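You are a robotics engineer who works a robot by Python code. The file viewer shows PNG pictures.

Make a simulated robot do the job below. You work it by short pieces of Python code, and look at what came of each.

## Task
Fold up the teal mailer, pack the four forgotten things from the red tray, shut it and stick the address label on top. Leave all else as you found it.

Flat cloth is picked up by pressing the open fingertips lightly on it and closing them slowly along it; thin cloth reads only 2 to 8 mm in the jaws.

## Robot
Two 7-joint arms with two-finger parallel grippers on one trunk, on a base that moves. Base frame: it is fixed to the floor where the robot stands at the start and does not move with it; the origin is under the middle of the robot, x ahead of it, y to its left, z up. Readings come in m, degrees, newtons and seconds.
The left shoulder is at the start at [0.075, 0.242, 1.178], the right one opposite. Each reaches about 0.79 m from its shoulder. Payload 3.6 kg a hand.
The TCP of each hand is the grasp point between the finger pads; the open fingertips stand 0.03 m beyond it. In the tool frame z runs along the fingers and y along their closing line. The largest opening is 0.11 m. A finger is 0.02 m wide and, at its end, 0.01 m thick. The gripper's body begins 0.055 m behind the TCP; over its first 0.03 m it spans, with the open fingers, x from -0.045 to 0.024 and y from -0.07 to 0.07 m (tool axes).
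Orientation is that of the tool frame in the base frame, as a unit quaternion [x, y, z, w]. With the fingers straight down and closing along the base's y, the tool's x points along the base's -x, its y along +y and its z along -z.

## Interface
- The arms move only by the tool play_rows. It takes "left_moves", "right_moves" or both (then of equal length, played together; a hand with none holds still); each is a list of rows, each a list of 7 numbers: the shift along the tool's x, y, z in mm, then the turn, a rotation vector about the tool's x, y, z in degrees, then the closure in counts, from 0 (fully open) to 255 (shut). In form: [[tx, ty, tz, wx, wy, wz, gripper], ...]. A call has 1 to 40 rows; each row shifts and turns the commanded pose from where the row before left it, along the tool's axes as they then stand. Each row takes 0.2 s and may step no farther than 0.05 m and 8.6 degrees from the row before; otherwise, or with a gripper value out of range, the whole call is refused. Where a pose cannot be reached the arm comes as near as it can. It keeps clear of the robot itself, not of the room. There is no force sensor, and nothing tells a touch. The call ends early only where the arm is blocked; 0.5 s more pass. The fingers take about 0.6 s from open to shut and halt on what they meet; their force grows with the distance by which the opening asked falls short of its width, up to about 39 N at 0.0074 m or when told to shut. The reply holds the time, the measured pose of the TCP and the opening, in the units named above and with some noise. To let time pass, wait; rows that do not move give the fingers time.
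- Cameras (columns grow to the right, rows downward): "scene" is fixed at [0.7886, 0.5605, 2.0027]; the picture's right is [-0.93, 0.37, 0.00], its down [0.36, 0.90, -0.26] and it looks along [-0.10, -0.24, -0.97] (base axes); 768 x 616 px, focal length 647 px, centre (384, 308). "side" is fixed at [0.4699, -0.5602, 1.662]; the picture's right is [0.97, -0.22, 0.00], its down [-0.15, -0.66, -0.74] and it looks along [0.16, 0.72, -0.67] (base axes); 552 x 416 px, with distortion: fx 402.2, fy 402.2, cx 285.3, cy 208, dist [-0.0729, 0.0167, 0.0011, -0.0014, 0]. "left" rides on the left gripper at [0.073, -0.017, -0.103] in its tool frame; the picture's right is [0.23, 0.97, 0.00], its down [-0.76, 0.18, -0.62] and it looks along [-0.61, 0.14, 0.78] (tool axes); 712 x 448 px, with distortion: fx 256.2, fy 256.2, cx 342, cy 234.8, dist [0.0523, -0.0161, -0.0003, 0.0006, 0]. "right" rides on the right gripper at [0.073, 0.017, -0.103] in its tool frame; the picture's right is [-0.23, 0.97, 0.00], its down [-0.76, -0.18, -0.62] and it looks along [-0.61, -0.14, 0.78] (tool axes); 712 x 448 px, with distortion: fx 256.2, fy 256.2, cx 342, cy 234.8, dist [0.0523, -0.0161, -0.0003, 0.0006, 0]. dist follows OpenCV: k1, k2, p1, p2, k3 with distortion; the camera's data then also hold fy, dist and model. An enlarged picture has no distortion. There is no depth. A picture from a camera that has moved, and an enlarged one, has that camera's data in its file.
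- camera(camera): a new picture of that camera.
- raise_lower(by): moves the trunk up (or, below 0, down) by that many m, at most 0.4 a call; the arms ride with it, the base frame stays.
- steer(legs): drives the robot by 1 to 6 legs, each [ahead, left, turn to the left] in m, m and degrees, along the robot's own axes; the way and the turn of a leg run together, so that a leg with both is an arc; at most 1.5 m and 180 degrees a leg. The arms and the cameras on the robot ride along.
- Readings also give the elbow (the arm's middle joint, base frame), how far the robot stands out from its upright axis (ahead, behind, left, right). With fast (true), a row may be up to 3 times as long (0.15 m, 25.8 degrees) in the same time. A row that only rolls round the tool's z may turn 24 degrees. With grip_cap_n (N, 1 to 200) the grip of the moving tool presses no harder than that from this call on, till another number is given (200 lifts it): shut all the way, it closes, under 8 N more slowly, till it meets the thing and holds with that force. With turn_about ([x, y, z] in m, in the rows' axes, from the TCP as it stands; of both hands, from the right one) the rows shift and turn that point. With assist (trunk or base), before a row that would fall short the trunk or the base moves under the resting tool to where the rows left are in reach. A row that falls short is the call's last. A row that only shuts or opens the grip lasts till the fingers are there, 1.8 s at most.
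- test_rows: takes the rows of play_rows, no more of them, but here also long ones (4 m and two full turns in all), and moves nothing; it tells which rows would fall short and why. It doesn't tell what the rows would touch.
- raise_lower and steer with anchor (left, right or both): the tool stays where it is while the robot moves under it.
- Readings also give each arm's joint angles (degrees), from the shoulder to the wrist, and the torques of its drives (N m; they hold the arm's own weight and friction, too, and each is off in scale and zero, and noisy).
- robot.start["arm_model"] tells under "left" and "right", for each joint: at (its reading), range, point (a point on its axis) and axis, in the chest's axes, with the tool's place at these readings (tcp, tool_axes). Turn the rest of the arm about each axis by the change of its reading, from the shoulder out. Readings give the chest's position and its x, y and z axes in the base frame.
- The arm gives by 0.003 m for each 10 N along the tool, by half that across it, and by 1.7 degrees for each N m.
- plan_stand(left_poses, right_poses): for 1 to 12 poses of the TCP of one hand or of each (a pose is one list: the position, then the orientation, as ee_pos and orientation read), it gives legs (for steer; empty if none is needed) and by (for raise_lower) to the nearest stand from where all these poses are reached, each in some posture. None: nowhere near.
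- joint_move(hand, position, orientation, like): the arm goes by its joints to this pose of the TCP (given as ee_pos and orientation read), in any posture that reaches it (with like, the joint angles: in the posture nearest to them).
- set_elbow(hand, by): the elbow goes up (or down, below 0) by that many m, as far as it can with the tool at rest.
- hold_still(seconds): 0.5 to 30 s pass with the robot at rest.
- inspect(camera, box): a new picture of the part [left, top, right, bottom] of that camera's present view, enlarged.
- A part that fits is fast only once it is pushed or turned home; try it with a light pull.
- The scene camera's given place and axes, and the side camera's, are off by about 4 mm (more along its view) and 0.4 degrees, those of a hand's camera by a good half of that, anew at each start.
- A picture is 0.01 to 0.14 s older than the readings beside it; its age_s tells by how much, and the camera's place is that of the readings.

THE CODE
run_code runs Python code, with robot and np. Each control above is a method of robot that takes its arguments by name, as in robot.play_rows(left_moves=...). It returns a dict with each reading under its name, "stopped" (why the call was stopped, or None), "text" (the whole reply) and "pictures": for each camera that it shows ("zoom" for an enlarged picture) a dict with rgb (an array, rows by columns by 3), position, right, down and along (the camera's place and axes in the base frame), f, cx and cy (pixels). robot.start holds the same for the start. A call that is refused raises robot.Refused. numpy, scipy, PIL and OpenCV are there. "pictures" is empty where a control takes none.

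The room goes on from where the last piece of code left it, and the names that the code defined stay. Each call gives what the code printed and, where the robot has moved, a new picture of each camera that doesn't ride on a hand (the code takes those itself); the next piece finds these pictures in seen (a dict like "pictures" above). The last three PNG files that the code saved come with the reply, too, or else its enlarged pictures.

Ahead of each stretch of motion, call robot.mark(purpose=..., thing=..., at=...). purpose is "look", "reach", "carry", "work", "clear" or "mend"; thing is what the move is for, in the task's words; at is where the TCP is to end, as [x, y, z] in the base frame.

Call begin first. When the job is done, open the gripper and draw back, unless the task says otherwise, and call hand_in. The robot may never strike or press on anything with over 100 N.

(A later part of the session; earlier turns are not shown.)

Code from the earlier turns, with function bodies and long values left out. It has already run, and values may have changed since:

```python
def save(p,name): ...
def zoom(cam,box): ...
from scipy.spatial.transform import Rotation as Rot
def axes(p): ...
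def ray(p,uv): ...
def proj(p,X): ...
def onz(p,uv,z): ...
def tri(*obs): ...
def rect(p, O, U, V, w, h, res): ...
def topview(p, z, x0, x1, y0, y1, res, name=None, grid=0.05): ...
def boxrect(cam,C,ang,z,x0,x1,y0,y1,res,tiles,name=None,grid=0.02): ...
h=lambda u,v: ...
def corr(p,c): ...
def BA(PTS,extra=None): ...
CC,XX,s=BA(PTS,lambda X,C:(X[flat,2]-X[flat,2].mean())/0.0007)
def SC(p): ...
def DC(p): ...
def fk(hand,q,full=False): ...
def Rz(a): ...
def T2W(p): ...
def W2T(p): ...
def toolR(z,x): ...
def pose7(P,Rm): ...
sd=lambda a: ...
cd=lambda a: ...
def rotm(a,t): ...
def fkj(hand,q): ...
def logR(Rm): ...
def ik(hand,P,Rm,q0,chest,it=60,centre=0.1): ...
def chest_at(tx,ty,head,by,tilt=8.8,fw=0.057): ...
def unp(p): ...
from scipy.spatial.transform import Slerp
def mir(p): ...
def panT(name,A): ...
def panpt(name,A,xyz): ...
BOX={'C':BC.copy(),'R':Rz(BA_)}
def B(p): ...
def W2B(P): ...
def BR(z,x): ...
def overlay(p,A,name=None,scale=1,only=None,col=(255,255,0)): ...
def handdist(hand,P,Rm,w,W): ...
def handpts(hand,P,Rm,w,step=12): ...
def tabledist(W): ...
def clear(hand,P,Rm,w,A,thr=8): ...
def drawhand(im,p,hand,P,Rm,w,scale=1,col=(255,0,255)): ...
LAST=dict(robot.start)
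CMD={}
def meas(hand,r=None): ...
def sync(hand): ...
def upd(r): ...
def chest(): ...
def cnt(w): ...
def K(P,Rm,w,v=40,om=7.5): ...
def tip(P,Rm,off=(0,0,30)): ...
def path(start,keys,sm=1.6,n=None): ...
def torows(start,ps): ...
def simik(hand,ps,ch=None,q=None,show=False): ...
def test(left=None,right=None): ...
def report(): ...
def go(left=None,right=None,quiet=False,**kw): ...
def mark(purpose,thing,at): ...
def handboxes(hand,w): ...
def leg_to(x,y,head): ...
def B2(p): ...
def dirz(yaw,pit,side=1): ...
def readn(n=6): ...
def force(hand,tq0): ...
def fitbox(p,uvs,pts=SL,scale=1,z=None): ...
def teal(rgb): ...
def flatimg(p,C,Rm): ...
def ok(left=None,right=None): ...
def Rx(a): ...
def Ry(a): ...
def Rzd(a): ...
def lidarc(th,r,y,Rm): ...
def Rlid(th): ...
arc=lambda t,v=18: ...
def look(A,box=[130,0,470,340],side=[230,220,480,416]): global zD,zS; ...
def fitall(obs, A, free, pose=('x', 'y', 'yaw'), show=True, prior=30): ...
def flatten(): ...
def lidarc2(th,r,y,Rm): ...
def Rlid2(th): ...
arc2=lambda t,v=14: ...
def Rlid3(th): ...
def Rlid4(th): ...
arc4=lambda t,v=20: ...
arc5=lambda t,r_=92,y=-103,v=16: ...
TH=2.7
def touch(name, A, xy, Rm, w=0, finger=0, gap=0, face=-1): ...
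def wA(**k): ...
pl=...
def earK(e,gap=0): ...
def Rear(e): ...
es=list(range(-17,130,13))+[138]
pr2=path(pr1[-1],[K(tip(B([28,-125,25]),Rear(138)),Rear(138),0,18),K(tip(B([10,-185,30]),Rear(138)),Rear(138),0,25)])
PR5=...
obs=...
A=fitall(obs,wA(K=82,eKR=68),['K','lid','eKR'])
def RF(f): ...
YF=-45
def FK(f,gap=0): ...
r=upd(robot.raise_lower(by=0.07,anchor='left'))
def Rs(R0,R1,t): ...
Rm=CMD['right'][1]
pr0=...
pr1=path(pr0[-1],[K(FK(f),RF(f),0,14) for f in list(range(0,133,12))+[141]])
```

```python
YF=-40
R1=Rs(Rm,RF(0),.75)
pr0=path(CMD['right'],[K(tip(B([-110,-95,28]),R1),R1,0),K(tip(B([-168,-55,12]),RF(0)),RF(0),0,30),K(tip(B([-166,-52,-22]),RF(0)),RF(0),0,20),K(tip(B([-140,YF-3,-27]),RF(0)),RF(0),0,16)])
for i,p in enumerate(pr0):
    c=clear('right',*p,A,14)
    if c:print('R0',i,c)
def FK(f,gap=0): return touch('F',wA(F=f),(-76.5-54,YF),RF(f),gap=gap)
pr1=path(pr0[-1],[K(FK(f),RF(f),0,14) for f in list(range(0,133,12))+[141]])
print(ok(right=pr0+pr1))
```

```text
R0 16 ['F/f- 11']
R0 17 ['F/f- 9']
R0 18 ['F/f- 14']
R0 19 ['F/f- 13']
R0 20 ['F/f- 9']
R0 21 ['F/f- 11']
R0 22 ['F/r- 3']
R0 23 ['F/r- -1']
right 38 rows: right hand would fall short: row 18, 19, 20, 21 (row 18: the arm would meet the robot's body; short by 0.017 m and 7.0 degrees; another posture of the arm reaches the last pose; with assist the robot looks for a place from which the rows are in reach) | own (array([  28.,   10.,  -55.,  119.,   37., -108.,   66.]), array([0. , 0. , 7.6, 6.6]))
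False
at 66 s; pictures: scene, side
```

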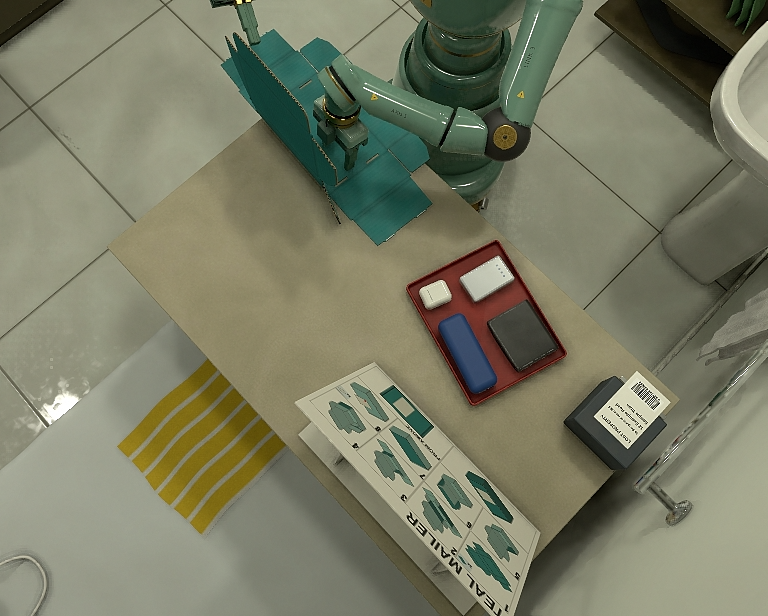

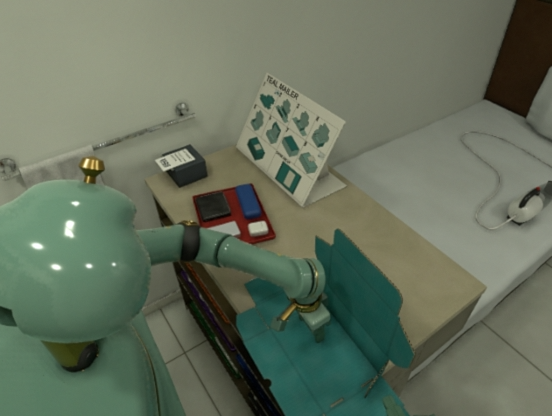

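```python
def RF(f): return BR(dirz(np.interp(f,[20,140],[36,55]),np.interp(f,[0,140],[44,52])),[-1,-0.2,0])
R1=Rs(Rm,RF(0),.75)
pr0=path(CMD['right'],[K(tip(B([-110,-90,30]),R1),R1,0),K(tip(B([-166,-50,14]),RF(0)),RF(0),0,30),K(tip(B([-166,-48,-20]),RF(0)),RF(0),0,20),K(tip(B([-140,YF,-27]),RF(0)),RF(0),0,16)])
for i,p in enumerate(pr0):
    c=clear('right',*p,A,14)
    if c:print('R0',i,c)
for f in range(0,146,12):
    print(f,W2B(FK(f)+RF(f)[:,2]*.03).round(),clear('right',FK(f),RF(f),0,wA(F=f),14), min(handdist('left',*meas('left'),60,handpts('right',FK(f),RF(f),0)).values()).round())
pr1=path(pr0[-1],[K(FK(f),RF(f),0,14) for f in list(range(0,133,12))+[141]])
print(ok(right=pr0+pr1))
```

```text
R0 13 ['F/f- 12']
R0 14 ['F/f- 12']
R0 15 ['F/f- 8']
R0 16 ['F/f+ 10']
R0 17 ['F/f+ 7']
R0 18 ['F/f+ -0', 'eFR/body 8']
R0 19 ['F/r- -3', 'eFR/body 5']
0 [-130.  -40.  -13.] ['F/f+ -5', 'eFR/body 14'] 83.0
12 [-132.  -40.   -2.] ['F/f- -4', 'eFR/body 13'] 82.0
24 [-131.  -40.    9.] ['F/f+ -4', 'eFR/body 14'] 80.0
36 [-128.  -40.   20.] ['F/f+ -4'] 75.0
48 [-122.  -40.   31.] ['F/f+ -0'] 70.0
60 [-114.  -40.   40.] ['F/f+ 3'] 63.0
72 [-104.  -40.   47.] ['F/f+ 3'] 56.0
84 [-94. -40.  52.] ['F/f- 3'] 51.0
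96 [-82. -40.  54.] ['F/f- 3'] 46.0
108 [-70. -40.  54.] ['F/f- 4'] 42.0
120 [-58. -40.  51.] ['F/f- 5'] 38.0
132 [-46. -40.  45.] ['F/f- 4'] 36.0
144 [-36. -40.  36.] ['F/f- 4'] 34.0
right 33 rows: every row is in reach | own (array([  31.,   14.,  -56.,  120.,   42., -103.,   91.]), array([0. , 0. , 8.8, 6. ]))
True
at 66 s; pictures: scene, side
```

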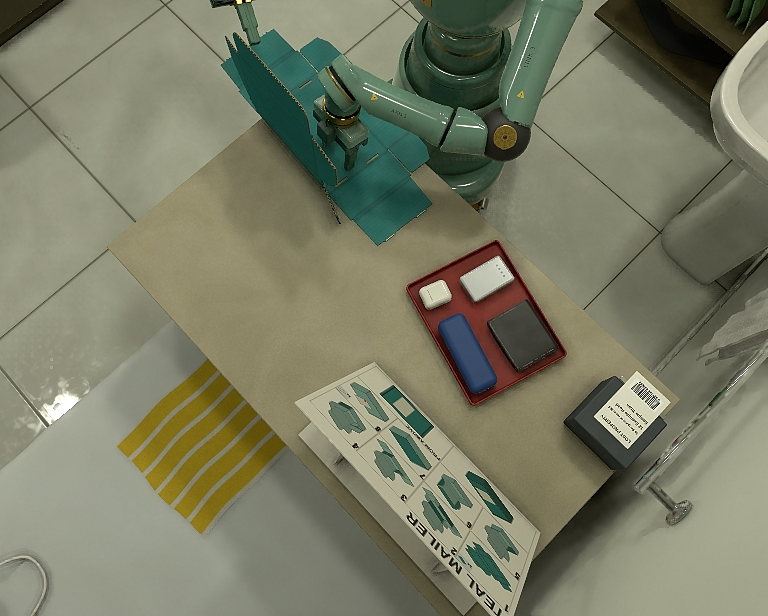

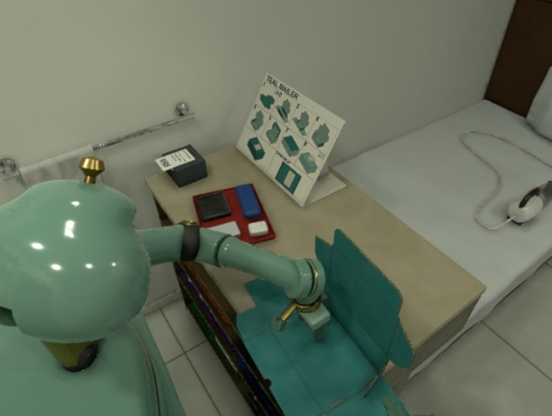

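```python
def edgeK(f,s=25,gap=0):
    Rm_=RF(f);return B(panpt('F',wA(F=f),[-147.5,YF,-TH])[0])-Rm_@np.array([-10-gap,0,30-s])/1000
R1=Rs(Rm,RF(0),.75)
pr0=path(CMD['right'],[K(tip(B([-110,-90,30]),R1),R1,0),K(tip(B([-166,-50,16]),RF(0)),RF(0),0,30),K(tip(B([-164,-48,-14]),RF(0)),RF(0),0,20),K(edgeK(0,27,5),RF(0),0,14)])
for i,p in enumerate(pr0):
    c=clear('right',*p,A,12)
    if c:print('R0',i,c)
for f in range(0,66,10): print(f,W2B(edgeK(f)+RF(f)[:,2]*.03).round(),W2B(FK(f)+RF(f)[:,2]*.03).round(),clear('right',edgeK(f),RF(f),0,wA(F=f),10))
if ok(right=pr0):
    go(right=pr0);look(A)
    PR5=corr(robot.camera(camera='right')['pictures']['right'],CC['R']);overlay(PR5,A,'c.png',2)
```

```text
R0 15 ['F/f- 7']
R0 16 ['F/f+ 8']
R0 17 ['F/f+ 7']
R0 18 ['F/f+ 5']
R0 19 ['F/f+ 5', 'eFR/body 10']
0 [-146.  -24.  -24.] [-130.  -40.  -13.] ['F/f+ -0', 'eFR/body 10']
10 [-145.  -24.  -12.] [-132.  -40.   -4.] ['F/f+ 0']
20 [-142.  -25.   -0.] [-132.  -40.    5.] ['F/f+ 1']
30 [-137.  -25.   11.] [-130.  -40.   14.] ['F/f+ 1']
40 [-130.  -26.   21.] [-127.  -40.   24.] ['F/f+ 1']
50 [-121.  -26.   29.] [-121.  -40.   32.] ['F/f+ 2']
60 [-111.  -27.   37.] [-114.  -40.   40.] ['F/f+ 1']
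right 20 rows: every row is in reach | own (array([ 15.,  25., -63., 124.,  23., -70.,  90.]), array([0. , 0. , 8.7, 6.1]))
t 70.0 rows 20
left B [ 5.9 62.1 30.5] err mm [ 0.6 -0.3  3.9] deg [-0.2 -0.5 -0.5] w 59.9 q [56, 29, -64, 102, 86, -116, 99]
right B [-162.1  -38.3   -6.8] err mm [0.  1.5 0.3] deg [-0.   0.5  0.1] w 0.3 q [23, 28, -71, 125, 22, -70, 99]
at 70 s; pictures: scene, side, a.png, b.png, c.png
```

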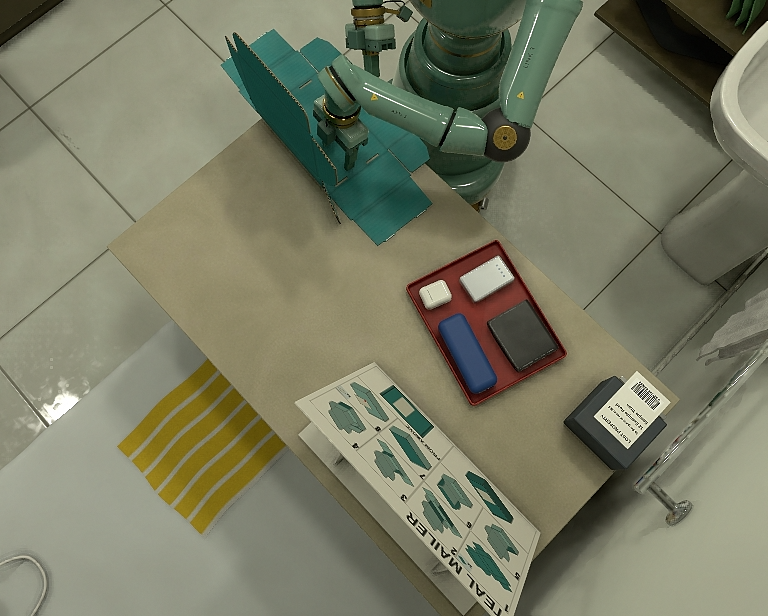

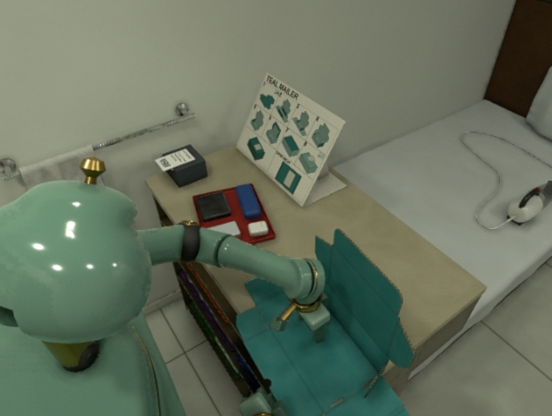

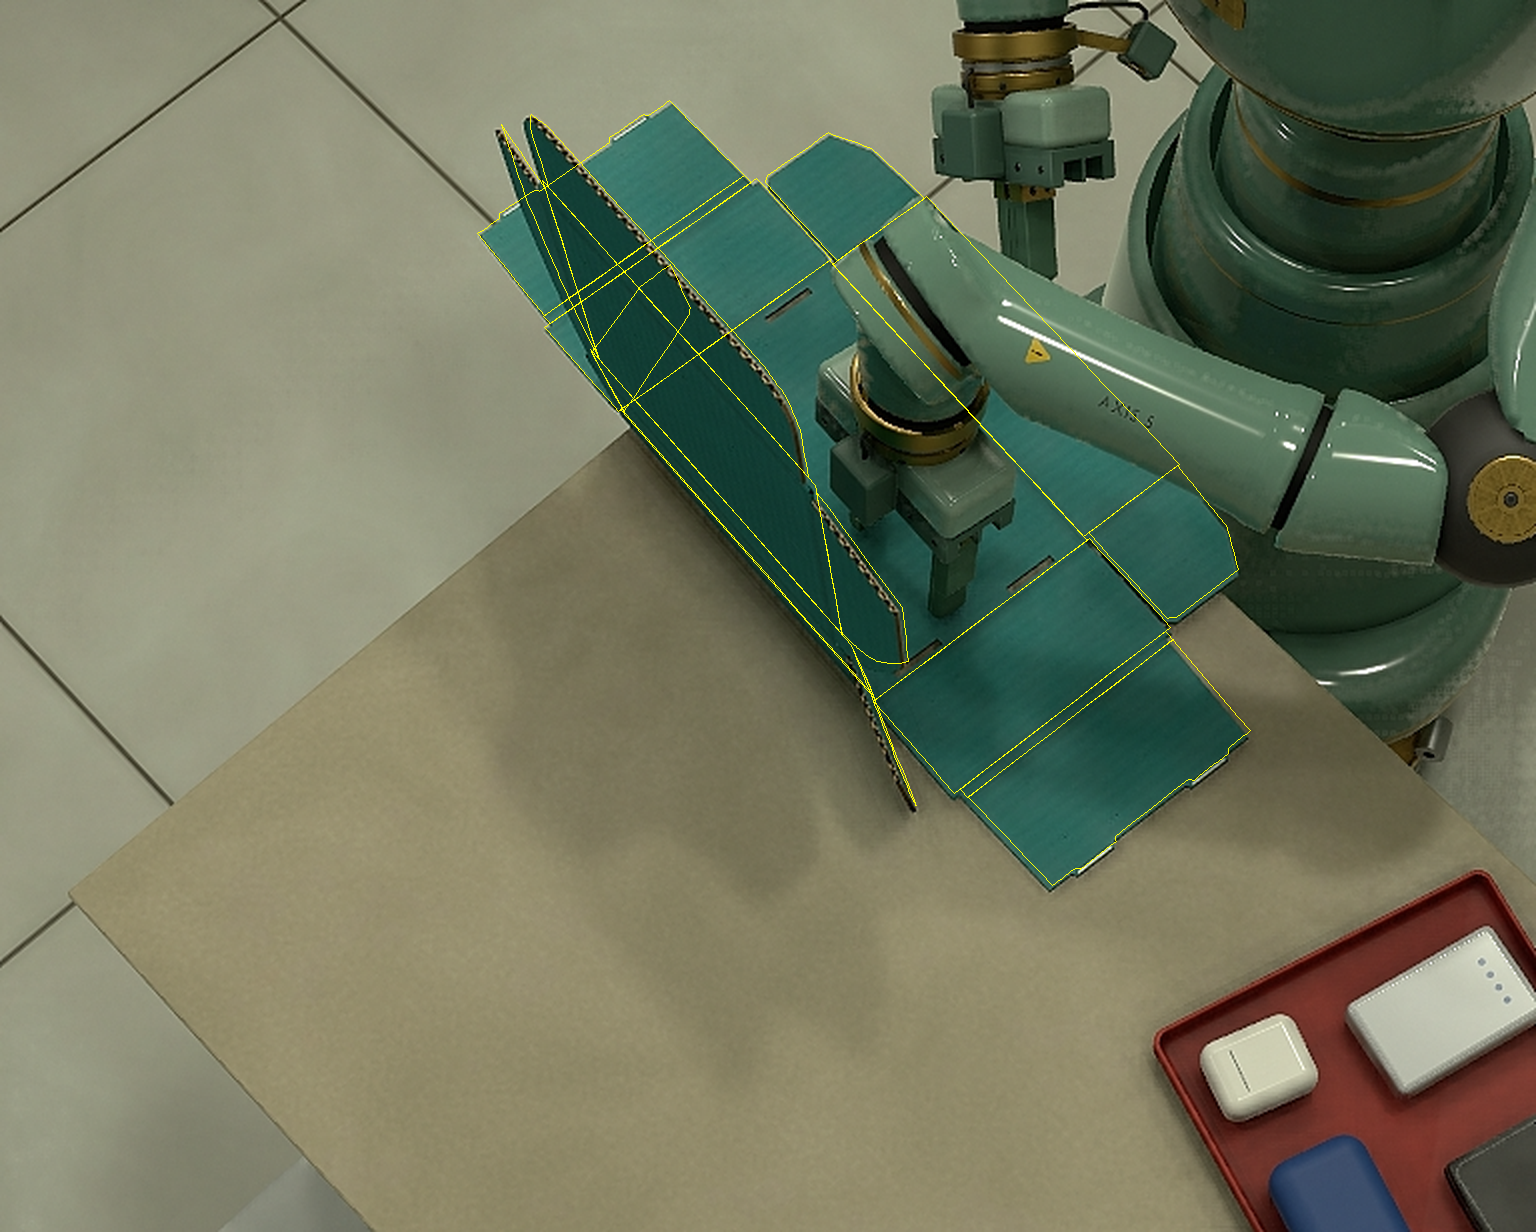

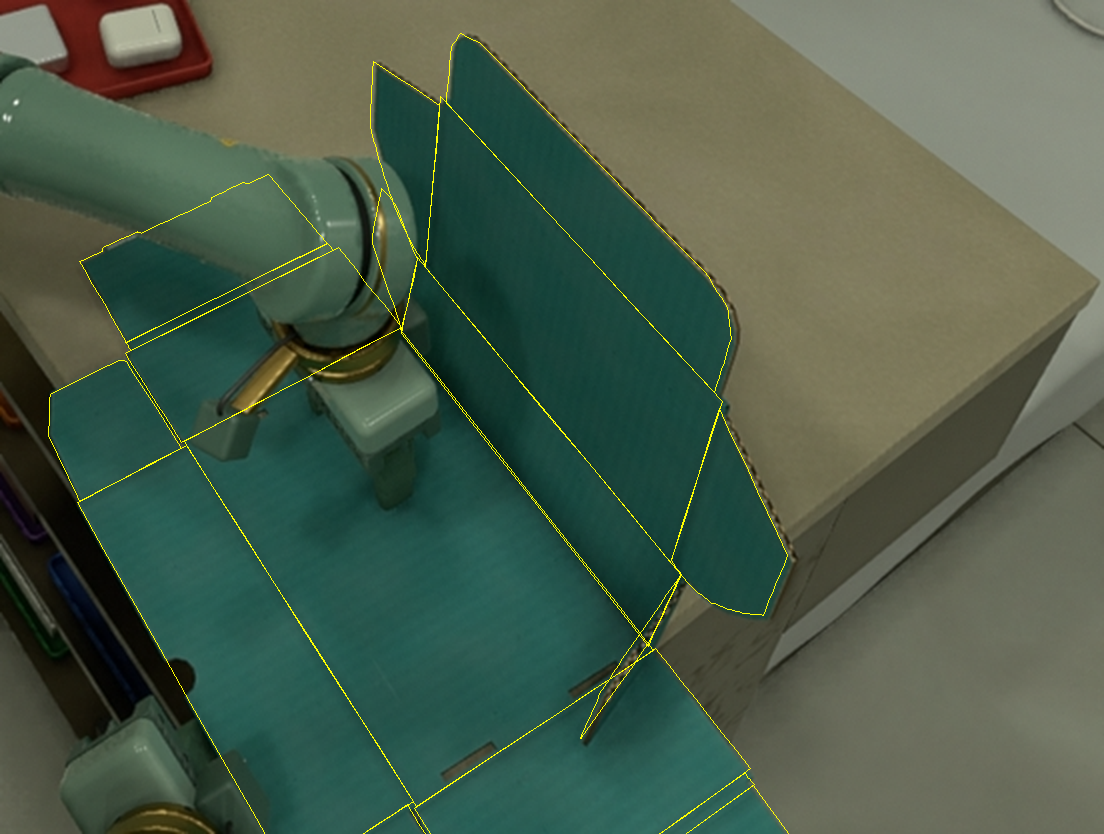

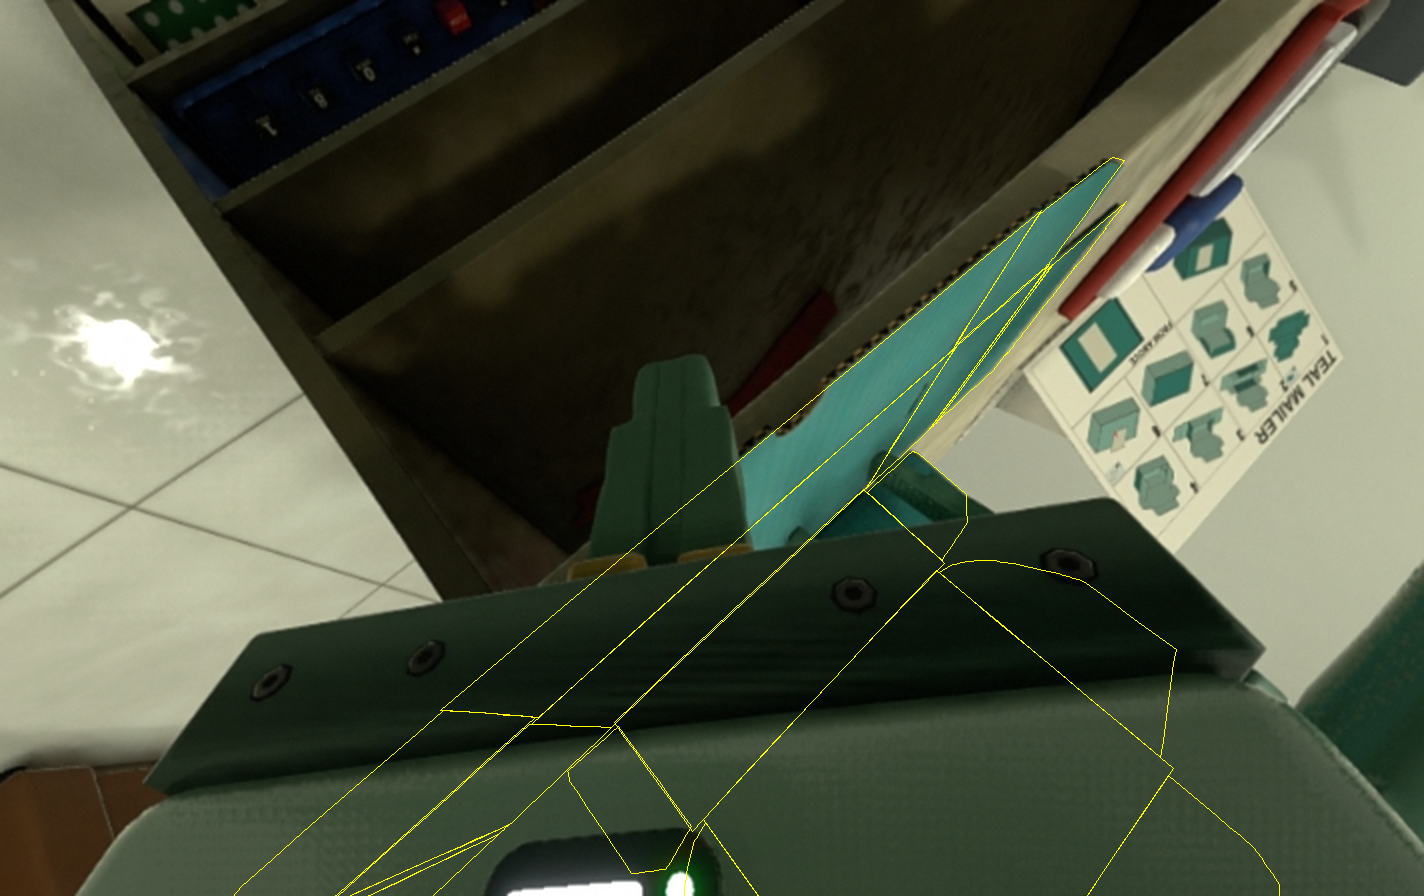

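```python
def FK(f,gap=0): return touch('F',wA(F=f),(-76.5-53,np.interp(f,[60,140],[-28,-36])),RF(f),gap=gap)
ks=[K(edgeK(0,28,1),RF(0),0,8)]+[K(edgeK(f,27,0.5),RF(f),0,11) for f in range(10,51,10)]+[K(FK(f),RF(f),0,14) for f in list(range(66,133,11))]+[K(FK(141),RF(141),0,8)]
pr1=path(CMD['right'],ks);pr1+=[pr1[-1]]*3
print(min(handdist('left',*meas('left'),60,handpts('right',*pr1[-1])).values()))
if ok(right=pr1):
    mark('work','teal mailer front wall',pr1[-1][0])
    go(right=pr1);look(wA(F=141))
    PR5=corr(robot.camera(camera='right')['pictures']['right'],CC['R']);overlay(PR5,wA(F=141),'c.png',2)
```

```text
30.009224331828293
right 19 rows: every row is in reach | own (array([  34.,   14.,  -58.,  120.,   43., -103.,   93.]), array([ 0. ,  0. , 13.6,  4.2]))
t 73.8 rows 19
left B [ 6.4 62.2 30.5] err mm [ 1.1 -0.3  3.9] deg [-0.1 -0.5 -0.1] w 60.2 q [56, 28, -64, 102, 86, -116, 99]
right B [-56.3 -43.1  65.3] err mm [-1.8  3.5  4.1] deg [0.5 0.5 0.3] w 0.3 q [40, 17, -64, 120, 46, -102, 99]
at 74 s; pictures: scene, side, a.png, b.png, c.png
```

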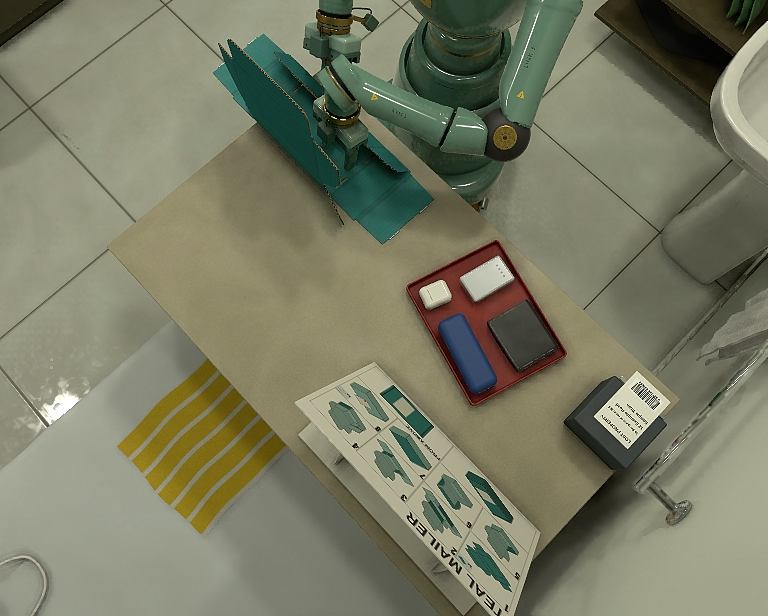

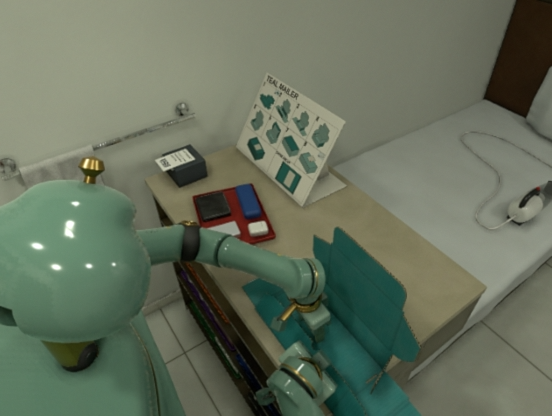

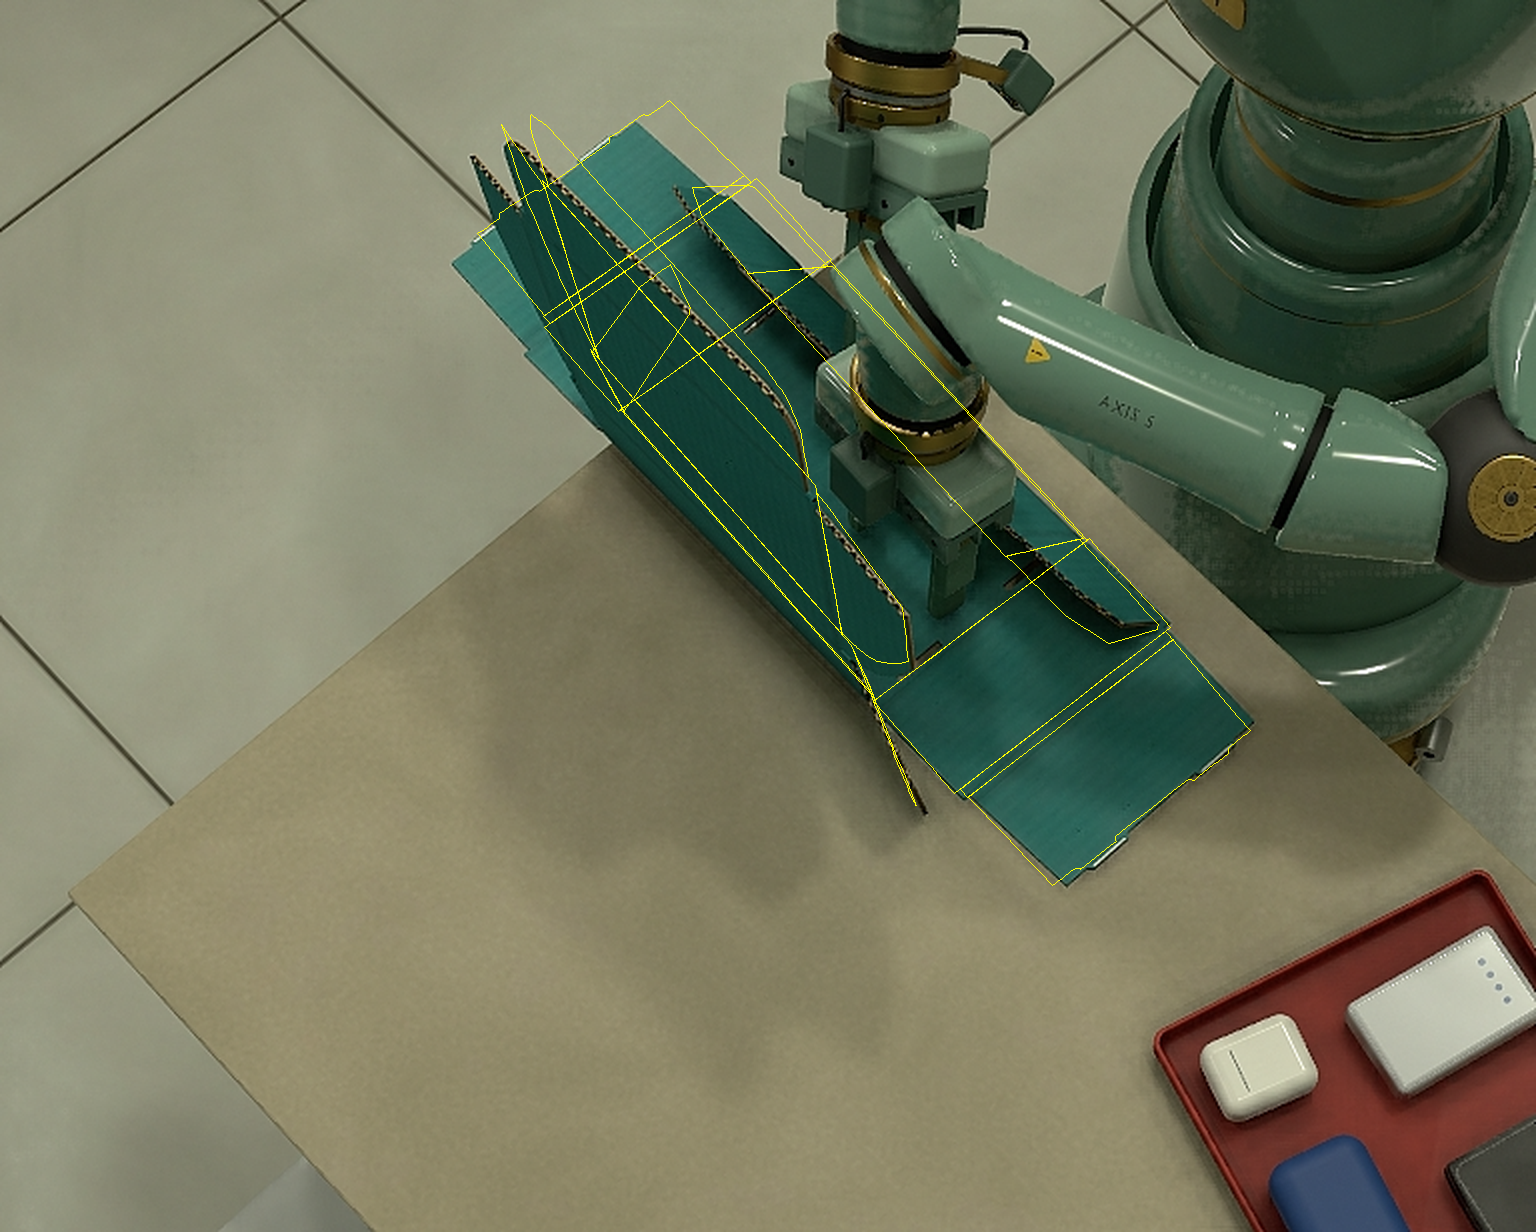

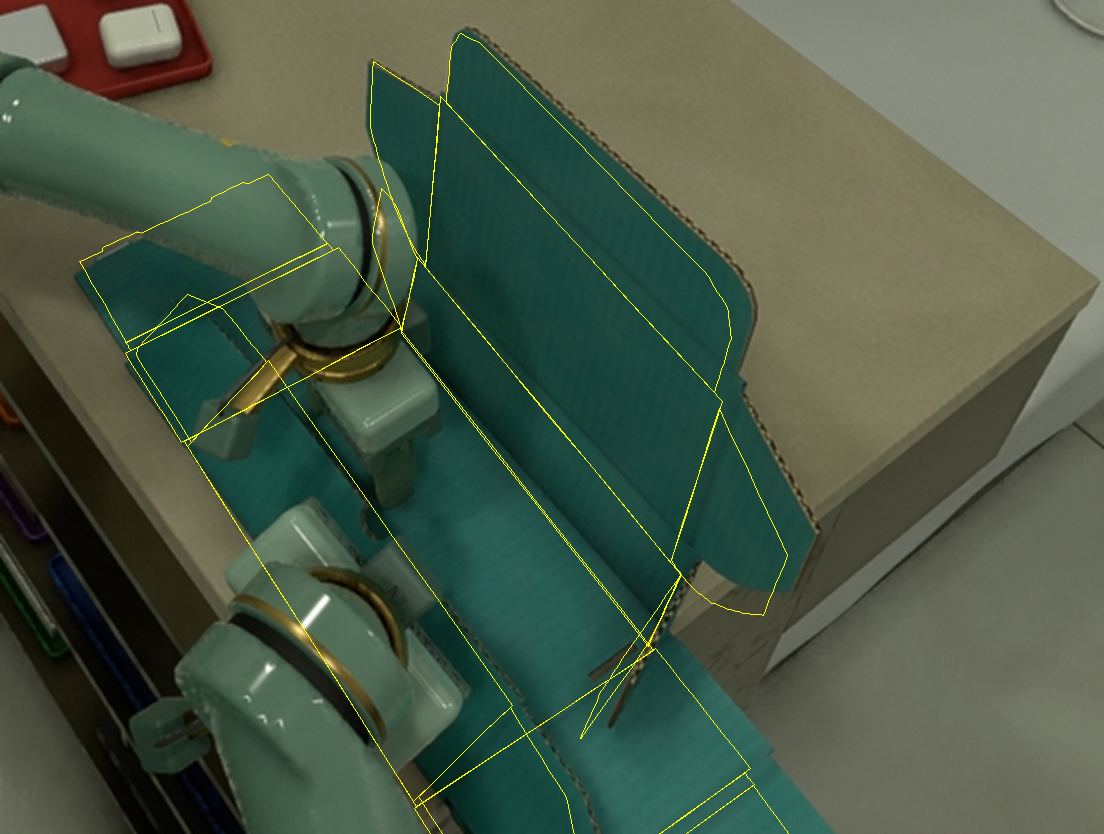

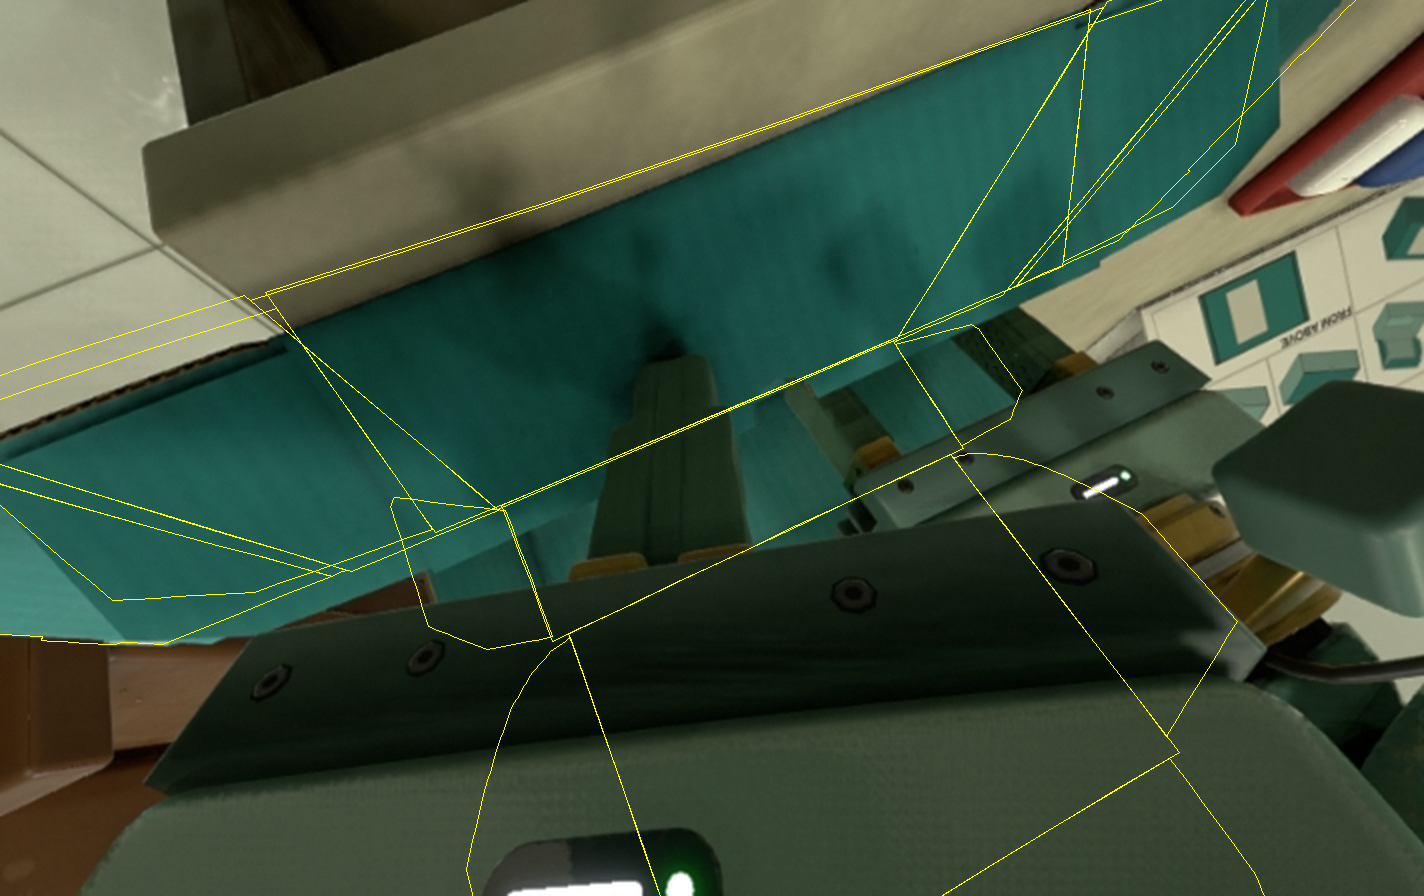

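```python
obs=[(zS,2,'iR',(-71,-265.5),(636,122)),(zS,2,'iR',(71,-265.5),(452,264)),(zS,2,'iL',(71,265.5),(1067,884)),(zS,2,'iL',(-71,265.5),(1254,720)),(zS,2,'oR',(78,-189.5),(524,354)),
(zD,2,'iL',(-71,265.5),(74,277)),(zD,2,'oR',(78,-189.5),(773,751)),
(zS,2,'wR',(269,-169,-1),(473,158)),(zS,2,'wL',(269,169,-1),(909,618)),(zS,2,'lid',(297.5,107,-1),(812,497)),(zD,2,'lid',(297.5,-107,-1),(745,383)),(zD,2,'wR',(269,-169,-1),(818,528)),(zD,2,'eKR',(84,-187,-1),(611,725)),
(zS,2,'eFR',(-130,-187,-1),(676,188)),(zS,2,'eFL',(-130,187,-1),(1126,626)),(zS,2,'F',(-147.5,-115,-1),(751,277)),(zS,2,'F',(-147.5,115,-1),(1029,549)),(PR5,2,'F',(-147.5,-11,-TH),(755,402)),(PR5,2,'F',(-147.5,11,-TH),(803,384)),(PR5,2,'eFL',(-130,187,-TH),(1279,125)),(PR5,2,'eFR',(-130,-187,-TH),(122,640))]
A=fitall(obs,wA(F=133),['K','lid','eKR','F','eFL','eFR'])
overlay(PR5,A,'c.png',2);print(LAST['right_joint torques'])
```

```text
pose {'x': 4.8, 'y': 1.2, 'yaw': 3.1} {'K': 79.0, 'wR': 11.0, 'lid': 12.9, 'eKL': -19.0, 'eKR': 68.4, 'F': 138.1, 'eFL': -3.3, 'eFR': -5.9} T [0.1055 0.1116 0.803 ] yaw 21.2 
res [[4.0, -7.0], [3.0, -7.0], [3.0, -5.0], [4.0, -5.0], [4.0, -7.0], [-4.0, -4.0], [-6.0, -6.0], [1.0, -4.0], [-5.0, -1.0], [1.0, 2.0], [-2.0, -5.0], [-2.0, -1.0], [1.0, -1.0], [1.0, -4.0], [-6.0, -2.0], [-18.0, -1.0], [-20.0, -2.0], [-7.0, 15.0], [5.0, 6.0], [0.0, 3.0], [12.0, 1.0]]
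[9.67, 0.37, 7.43, 3.6, -1.34, -0.81, 0.2]
at 74 s; pictures: c.png
```

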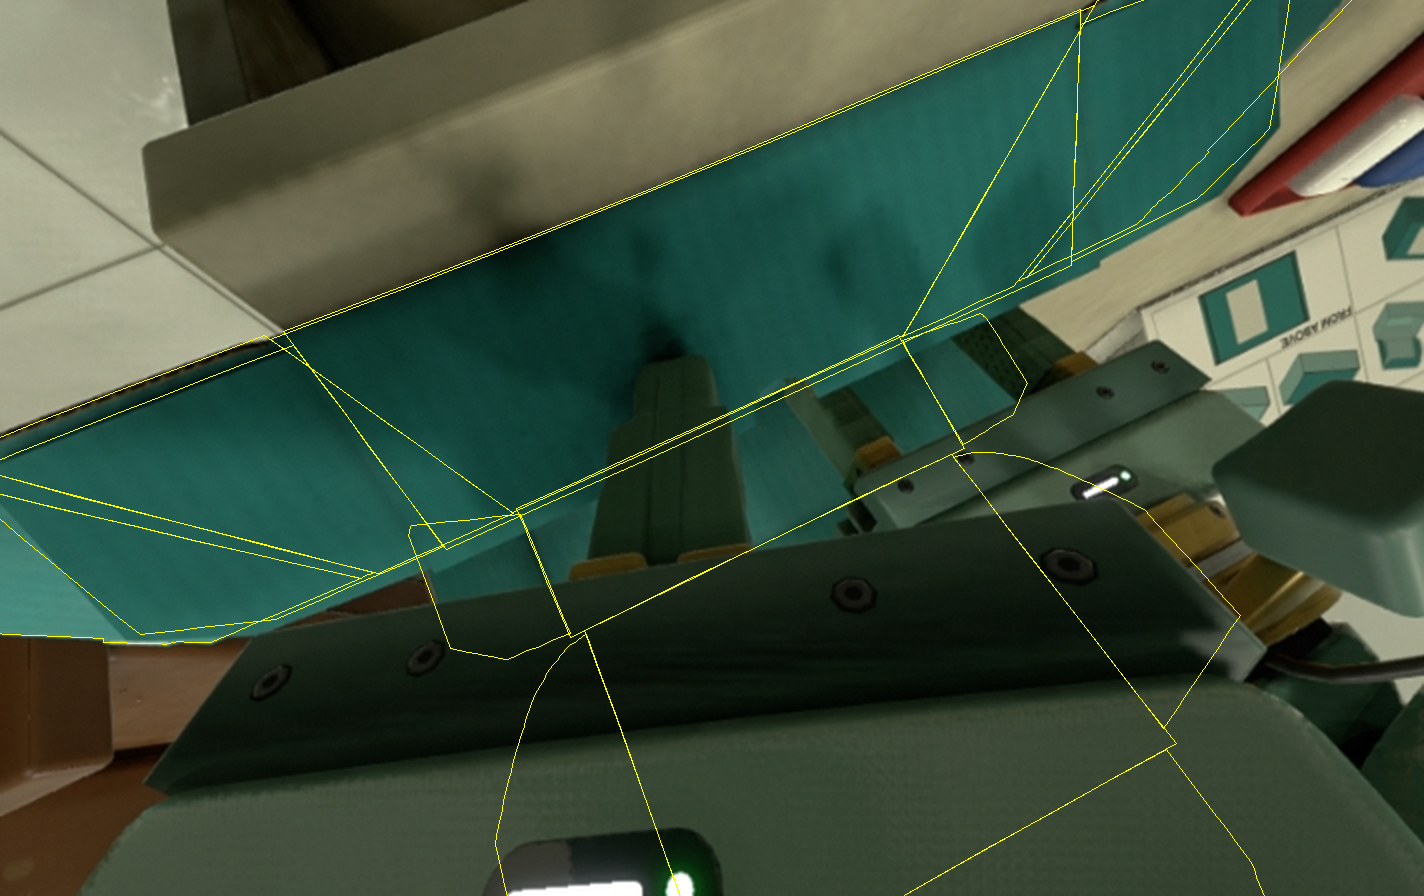

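```python
P,Rm,w=CMD['right'];n=BOX['R']@np.array([0.6,0,-0.8])
go(right=[(P+n*0.0015,Rm,0),(P+n*0.003,Rm,0)]);t1=np.array(LAST['right_joint torques'])
r=upd(robot.hold_still(seconds=4));report();print(t1,LAST['right_joint torques'])
def FK(f,gap=0): return touch('F',wA(F=f),(-76.5-48,-36),RF(f),gap=gap)
pr=path(CMD['right'],[K(FK(f),RF(f),0,13) for f in range(125,54,-10)])
if ok(right=pr):
    mark('clear','teal mailer front wall',pr[-1][0])
    go(right=pr);A=wA(F=78);look(A)
    PR5=corr(robot.camera(camera='right')['pictures']['right'],CC['R']);overlay(PR5,A,'c.png',2)
```

```text
t 74.5 rows 2
left B [ 4.9 62.3 30.5] err mm [ 1.1 -0.3  3.9] deg [-0.1 -0.5 -0.1] w 60.2 q [56, 28, -64, 102, 86, -116, 99]
right B [-60.9 -41.5  61. ] err mm [-0.9  1.4  2.2] deg [0.5 0.4 0.2] w 0.3 q [40, 18, -64, 119, 46, -100, 99]
left B [ 4.8 62.3 30.5] err mm [ 1.  -0.3  3.9] deg [-0.1 -0.5 -0.1] w 60.2 q [56, 28, -64, 102, 86, -116, 99]
right B [-60.9 -41.7  60.8] err mm [-0.9  1.2  2. ] deg [0.4 0.3 0.2] w 0.3 q [40, 18, -64, 119, 46, -100, 99]
[ 8.34  1.05  5.97  3.32 -0.79 -0.61  0.17] [8.78, 0.11, 6.29, 3.51, -0.68, -0.66, 0.22]
right 8 rows: every row is in reach | own (array([ 28.,  26., -62., 130.,  41., -87.,  94.]), array([ 0. ,  0. , 13.6,  3.2]))
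t 80.4 rows 8
left B [ 4.9 62.3 30.5] err mm [ 1.1 -0.3  3.9] deg [-0.1 -0.5 -0.1] w 60.2 q [56, 28, -64, 102, 86, -116, 99]
right B [-127.6  -51.3   55. ] err mm [ 0.4 -0.   1.8] deg [-0.2  0.2  0.1] w 0.3 q [30, 27, -64, 131, 41, -87, 96]
at 80 s; pictures: scene, side, a.png, b.png, c.png
```

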